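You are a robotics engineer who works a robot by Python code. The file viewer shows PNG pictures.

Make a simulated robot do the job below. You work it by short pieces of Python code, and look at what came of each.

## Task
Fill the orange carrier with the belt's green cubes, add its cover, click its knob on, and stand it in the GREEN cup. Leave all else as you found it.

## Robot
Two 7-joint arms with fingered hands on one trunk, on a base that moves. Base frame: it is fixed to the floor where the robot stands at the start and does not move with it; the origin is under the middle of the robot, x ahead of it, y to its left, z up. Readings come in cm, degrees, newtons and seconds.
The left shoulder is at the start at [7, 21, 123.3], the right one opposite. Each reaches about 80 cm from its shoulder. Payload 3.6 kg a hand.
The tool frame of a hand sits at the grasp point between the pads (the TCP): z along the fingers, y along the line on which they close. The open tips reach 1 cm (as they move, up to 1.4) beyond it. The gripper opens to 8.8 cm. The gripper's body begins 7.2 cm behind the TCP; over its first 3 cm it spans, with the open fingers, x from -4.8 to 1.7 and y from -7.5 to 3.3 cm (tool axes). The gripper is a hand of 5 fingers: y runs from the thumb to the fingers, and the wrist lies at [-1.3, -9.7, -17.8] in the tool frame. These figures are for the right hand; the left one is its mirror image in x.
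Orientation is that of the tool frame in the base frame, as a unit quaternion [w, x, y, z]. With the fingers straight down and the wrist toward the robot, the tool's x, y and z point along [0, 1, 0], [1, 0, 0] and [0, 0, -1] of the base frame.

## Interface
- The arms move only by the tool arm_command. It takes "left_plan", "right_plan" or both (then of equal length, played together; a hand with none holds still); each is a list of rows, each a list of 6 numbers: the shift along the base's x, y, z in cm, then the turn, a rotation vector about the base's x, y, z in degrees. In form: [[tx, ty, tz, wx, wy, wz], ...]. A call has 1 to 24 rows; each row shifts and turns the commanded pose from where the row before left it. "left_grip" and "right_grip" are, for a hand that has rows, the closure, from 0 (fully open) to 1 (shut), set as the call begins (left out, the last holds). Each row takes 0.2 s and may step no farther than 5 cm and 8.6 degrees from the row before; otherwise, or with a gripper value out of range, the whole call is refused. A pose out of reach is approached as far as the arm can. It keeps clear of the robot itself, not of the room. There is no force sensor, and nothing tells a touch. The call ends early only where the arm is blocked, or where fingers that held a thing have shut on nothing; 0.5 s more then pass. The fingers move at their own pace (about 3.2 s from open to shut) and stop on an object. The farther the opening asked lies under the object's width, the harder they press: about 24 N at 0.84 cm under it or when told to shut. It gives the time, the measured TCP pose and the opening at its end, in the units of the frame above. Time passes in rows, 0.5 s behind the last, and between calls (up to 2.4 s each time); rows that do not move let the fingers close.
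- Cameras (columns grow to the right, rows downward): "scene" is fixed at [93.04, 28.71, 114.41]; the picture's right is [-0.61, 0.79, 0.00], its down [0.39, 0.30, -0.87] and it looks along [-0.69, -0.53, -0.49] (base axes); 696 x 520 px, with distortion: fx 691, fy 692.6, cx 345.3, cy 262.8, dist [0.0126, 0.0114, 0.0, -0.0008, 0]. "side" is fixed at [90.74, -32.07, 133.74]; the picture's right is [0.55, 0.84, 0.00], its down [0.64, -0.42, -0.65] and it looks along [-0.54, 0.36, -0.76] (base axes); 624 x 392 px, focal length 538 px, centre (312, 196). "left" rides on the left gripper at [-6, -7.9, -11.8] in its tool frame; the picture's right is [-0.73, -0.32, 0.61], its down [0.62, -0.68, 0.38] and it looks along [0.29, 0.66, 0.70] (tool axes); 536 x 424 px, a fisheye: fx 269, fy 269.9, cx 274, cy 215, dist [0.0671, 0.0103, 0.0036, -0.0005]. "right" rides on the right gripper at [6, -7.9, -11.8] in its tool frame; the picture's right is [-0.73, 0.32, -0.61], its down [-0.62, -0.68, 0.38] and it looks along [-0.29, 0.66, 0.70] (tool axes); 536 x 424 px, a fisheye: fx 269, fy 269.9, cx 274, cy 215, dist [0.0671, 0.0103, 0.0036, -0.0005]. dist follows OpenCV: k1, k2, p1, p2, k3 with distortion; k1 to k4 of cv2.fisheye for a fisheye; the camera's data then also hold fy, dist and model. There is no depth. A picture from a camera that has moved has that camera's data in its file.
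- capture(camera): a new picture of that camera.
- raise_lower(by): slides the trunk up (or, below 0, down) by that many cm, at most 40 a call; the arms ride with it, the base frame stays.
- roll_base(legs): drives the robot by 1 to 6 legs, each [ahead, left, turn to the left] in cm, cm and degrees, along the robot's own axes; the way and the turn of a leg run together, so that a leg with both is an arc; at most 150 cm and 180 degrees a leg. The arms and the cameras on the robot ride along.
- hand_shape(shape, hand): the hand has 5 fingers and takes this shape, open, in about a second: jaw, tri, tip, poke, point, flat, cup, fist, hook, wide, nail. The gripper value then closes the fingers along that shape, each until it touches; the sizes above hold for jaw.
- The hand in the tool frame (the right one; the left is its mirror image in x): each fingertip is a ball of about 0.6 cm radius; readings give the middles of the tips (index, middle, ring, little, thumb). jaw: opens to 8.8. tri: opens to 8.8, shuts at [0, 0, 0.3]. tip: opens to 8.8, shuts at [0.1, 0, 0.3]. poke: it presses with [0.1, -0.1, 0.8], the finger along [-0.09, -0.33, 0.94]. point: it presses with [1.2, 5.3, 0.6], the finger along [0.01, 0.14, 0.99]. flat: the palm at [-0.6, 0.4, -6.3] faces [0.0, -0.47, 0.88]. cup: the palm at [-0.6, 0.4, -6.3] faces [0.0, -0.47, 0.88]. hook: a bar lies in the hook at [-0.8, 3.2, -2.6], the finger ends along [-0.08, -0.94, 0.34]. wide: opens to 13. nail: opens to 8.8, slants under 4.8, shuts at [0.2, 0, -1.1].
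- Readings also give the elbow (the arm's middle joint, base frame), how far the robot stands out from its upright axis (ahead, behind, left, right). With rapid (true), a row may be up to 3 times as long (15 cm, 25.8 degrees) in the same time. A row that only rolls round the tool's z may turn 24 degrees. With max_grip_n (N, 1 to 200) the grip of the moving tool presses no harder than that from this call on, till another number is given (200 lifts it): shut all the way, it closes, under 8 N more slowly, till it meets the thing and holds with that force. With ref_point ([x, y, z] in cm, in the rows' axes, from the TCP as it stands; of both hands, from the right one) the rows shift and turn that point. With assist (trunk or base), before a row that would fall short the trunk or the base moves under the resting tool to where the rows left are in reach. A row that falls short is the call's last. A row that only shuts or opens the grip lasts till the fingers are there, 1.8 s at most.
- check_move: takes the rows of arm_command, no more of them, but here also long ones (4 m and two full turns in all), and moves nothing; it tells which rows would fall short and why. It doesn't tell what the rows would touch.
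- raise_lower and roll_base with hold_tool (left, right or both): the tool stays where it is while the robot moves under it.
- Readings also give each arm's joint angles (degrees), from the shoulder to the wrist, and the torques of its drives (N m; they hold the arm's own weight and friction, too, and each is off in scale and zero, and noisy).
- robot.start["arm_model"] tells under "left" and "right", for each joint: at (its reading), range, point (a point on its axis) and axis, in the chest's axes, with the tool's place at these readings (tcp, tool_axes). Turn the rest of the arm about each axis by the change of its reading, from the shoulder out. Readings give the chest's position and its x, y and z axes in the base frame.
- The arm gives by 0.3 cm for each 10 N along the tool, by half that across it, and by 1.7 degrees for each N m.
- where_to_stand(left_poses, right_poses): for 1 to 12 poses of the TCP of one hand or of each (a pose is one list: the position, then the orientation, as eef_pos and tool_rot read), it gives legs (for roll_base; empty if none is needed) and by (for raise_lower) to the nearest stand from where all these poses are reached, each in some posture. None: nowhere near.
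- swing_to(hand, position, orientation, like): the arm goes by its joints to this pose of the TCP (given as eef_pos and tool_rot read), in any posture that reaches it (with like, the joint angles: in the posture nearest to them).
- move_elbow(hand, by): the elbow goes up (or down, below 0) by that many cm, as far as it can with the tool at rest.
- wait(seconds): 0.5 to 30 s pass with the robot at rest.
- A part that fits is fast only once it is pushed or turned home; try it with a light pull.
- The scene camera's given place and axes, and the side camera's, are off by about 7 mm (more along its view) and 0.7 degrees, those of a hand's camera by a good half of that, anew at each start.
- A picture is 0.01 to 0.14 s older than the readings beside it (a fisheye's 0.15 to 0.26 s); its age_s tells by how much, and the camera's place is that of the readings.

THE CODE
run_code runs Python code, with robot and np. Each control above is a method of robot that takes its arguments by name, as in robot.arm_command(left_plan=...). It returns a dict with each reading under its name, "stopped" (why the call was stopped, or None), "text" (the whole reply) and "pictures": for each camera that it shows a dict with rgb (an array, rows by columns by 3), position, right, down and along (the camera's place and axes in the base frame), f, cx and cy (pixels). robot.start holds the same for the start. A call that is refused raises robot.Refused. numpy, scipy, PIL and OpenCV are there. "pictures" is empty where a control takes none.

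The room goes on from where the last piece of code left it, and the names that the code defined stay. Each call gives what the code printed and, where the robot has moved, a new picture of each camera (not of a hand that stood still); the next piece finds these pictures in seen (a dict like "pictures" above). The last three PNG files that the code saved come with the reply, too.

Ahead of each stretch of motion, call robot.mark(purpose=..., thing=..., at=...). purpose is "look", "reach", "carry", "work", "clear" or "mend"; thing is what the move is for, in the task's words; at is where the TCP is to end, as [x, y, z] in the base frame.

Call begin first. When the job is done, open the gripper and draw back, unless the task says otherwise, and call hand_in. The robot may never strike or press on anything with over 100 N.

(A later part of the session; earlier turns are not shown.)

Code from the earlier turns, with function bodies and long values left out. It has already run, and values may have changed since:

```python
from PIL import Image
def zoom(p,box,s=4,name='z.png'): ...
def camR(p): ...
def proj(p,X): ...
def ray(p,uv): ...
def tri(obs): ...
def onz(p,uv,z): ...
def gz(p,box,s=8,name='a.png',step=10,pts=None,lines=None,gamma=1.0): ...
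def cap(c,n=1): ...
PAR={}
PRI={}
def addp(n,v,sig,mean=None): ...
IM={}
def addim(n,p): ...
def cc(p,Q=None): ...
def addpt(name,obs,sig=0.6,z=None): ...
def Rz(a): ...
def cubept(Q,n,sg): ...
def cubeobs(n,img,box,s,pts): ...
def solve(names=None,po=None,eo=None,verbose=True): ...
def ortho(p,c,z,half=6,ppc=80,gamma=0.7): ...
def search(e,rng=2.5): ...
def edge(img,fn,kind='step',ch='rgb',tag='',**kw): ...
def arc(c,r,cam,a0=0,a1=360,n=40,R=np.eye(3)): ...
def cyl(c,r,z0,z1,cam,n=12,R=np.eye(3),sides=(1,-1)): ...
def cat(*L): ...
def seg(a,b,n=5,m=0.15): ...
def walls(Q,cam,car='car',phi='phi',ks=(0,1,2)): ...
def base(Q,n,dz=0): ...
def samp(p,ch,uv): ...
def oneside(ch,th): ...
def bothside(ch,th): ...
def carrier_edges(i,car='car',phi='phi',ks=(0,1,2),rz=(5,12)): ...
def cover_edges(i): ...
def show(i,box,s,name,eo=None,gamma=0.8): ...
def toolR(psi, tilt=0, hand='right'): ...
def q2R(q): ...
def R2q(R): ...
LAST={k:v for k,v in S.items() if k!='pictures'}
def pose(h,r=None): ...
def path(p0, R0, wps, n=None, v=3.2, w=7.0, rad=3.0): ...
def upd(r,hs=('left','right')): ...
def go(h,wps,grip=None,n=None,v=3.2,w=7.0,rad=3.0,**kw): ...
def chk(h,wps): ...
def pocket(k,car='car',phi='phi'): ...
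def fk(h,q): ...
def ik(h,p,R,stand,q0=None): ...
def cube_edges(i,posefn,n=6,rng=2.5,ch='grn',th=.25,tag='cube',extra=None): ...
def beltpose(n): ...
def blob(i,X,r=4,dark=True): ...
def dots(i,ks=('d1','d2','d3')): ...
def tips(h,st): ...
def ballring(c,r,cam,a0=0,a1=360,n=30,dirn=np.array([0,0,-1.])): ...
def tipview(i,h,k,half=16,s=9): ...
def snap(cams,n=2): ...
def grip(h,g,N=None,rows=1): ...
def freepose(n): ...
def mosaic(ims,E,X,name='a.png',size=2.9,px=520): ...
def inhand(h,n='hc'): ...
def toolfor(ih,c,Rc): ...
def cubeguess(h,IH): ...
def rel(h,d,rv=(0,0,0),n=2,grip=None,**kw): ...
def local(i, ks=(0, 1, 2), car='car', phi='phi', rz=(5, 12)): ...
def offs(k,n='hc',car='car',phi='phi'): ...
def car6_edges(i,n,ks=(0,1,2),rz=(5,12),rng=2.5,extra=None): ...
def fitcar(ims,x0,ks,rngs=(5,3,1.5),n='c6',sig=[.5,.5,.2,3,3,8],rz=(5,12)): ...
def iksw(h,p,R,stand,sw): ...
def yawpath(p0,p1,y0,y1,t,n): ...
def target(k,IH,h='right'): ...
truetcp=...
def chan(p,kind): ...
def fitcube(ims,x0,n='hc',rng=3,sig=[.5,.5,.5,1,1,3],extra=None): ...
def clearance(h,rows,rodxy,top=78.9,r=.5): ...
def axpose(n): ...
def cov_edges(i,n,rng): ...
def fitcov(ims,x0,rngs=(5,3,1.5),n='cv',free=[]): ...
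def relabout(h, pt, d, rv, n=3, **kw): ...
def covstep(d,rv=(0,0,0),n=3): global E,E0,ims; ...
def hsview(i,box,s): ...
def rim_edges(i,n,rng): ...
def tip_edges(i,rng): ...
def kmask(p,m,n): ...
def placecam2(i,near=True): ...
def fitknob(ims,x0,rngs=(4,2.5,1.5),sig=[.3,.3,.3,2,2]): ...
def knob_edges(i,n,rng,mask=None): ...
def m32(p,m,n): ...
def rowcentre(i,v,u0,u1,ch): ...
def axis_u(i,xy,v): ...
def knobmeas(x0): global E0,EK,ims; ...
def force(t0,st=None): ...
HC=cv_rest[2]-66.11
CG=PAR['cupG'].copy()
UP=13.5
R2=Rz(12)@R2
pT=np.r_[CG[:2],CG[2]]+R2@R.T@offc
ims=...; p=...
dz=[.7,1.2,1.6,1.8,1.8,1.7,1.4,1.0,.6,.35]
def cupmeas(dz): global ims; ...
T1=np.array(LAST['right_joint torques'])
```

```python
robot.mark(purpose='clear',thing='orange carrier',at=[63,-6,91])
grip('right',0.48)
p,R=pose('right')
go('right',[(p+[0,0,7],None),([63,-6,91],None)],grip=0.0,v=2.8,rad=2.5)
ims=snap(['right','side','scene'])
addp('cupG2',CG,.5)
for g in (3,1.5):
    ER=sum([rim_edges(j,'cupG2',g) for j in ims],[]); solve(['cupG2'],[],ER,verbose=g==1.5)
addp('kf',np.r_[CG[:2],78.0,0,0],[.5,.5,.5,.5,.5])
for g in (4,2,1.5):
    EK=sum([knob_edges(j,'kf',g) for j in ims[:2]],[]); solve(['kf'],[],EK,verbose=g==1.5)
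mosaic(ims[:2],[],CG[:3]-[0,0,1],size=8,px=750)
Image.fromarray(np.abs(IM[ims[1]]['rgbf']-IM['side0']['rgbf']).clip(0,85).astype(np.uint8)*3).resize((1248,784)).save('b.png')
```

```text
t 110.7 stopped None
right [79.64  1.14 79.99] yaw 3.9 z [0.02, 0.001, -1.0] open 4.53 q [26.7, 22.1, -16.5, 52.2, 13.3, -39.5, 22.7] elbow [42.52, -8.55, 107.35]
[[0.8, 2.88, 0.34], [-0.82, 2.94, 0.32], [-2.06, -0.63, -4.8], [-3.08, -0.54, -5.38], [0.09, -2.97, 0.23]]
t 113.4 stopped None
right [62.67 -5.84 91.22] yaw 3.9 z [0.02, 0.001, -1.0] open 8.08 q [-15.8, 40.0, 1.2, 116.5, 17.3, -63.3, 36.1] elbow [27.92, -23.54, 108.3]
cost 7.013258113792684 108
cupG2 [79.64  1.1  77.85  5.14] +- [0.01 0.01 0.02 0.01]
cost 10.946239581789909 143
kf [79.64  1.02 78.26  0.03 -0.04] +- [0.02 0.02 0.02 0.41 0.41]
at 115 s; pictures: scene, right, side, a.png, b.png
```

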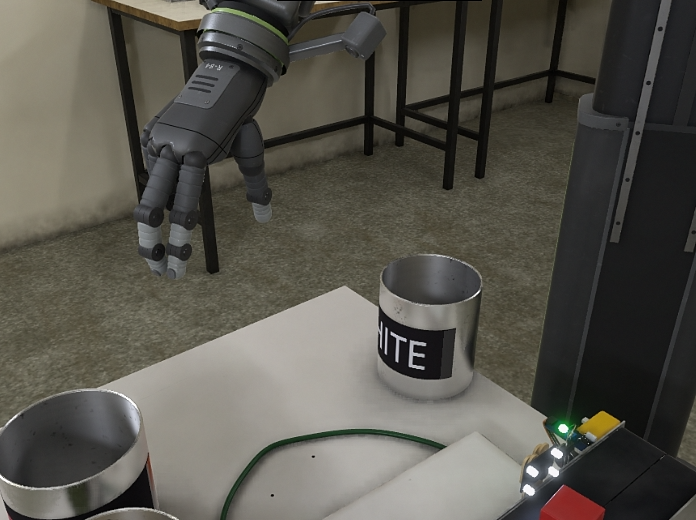

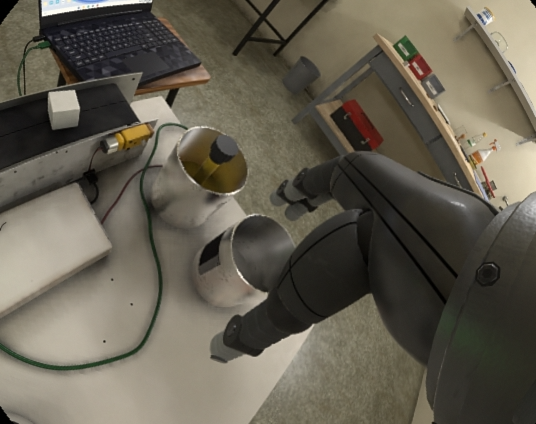

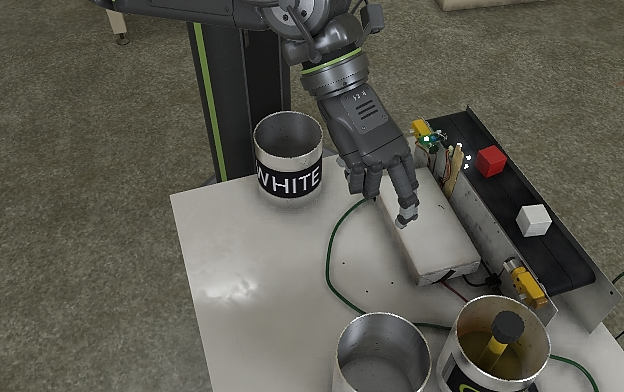

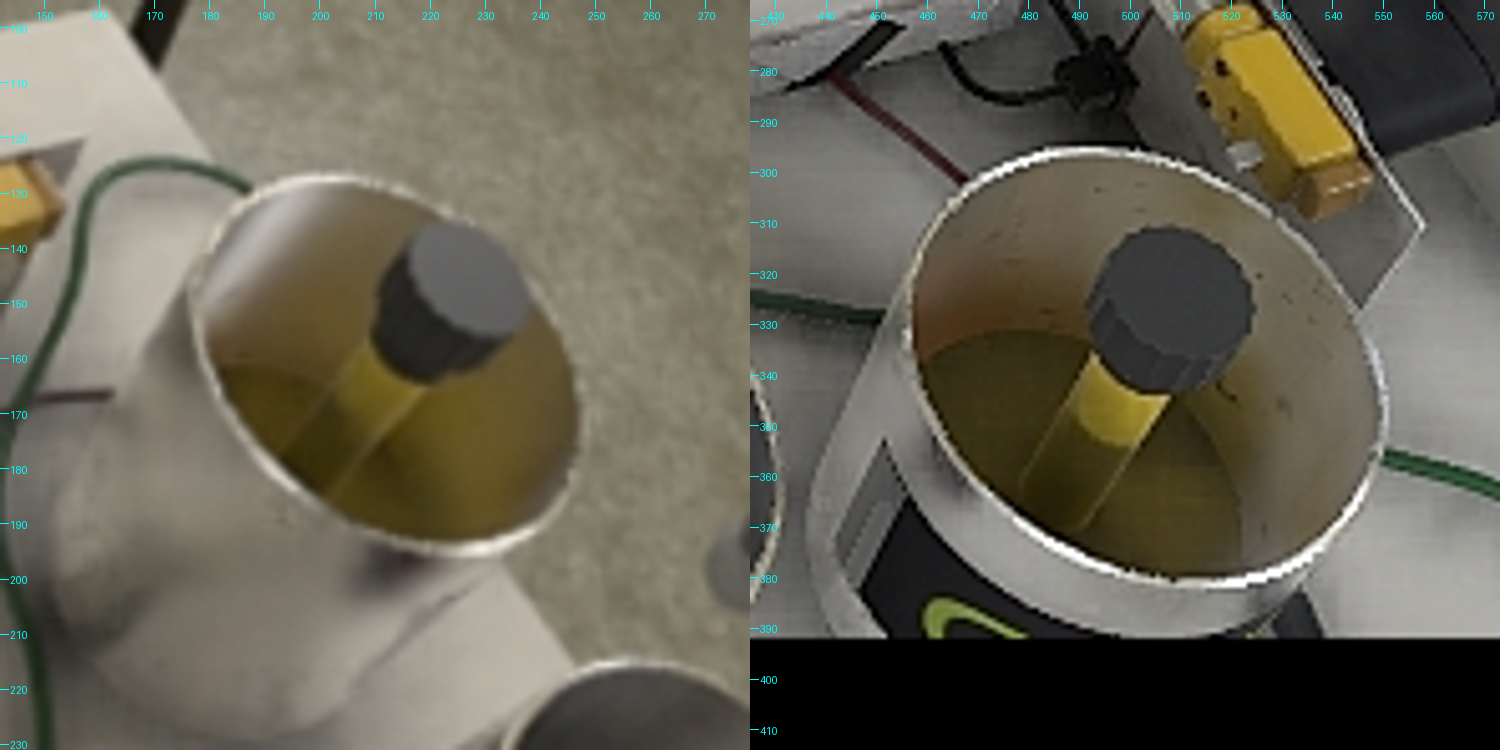

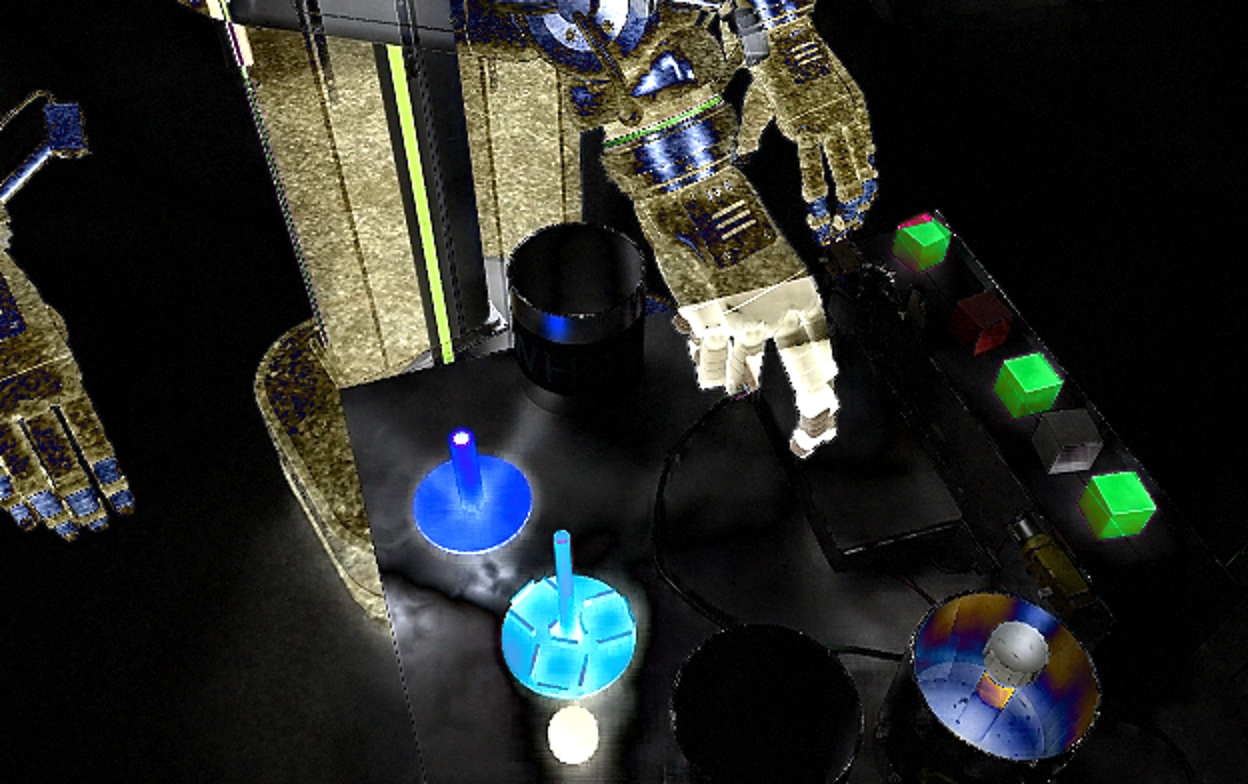

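Request:
hand_in()

```text
Handed in.
```

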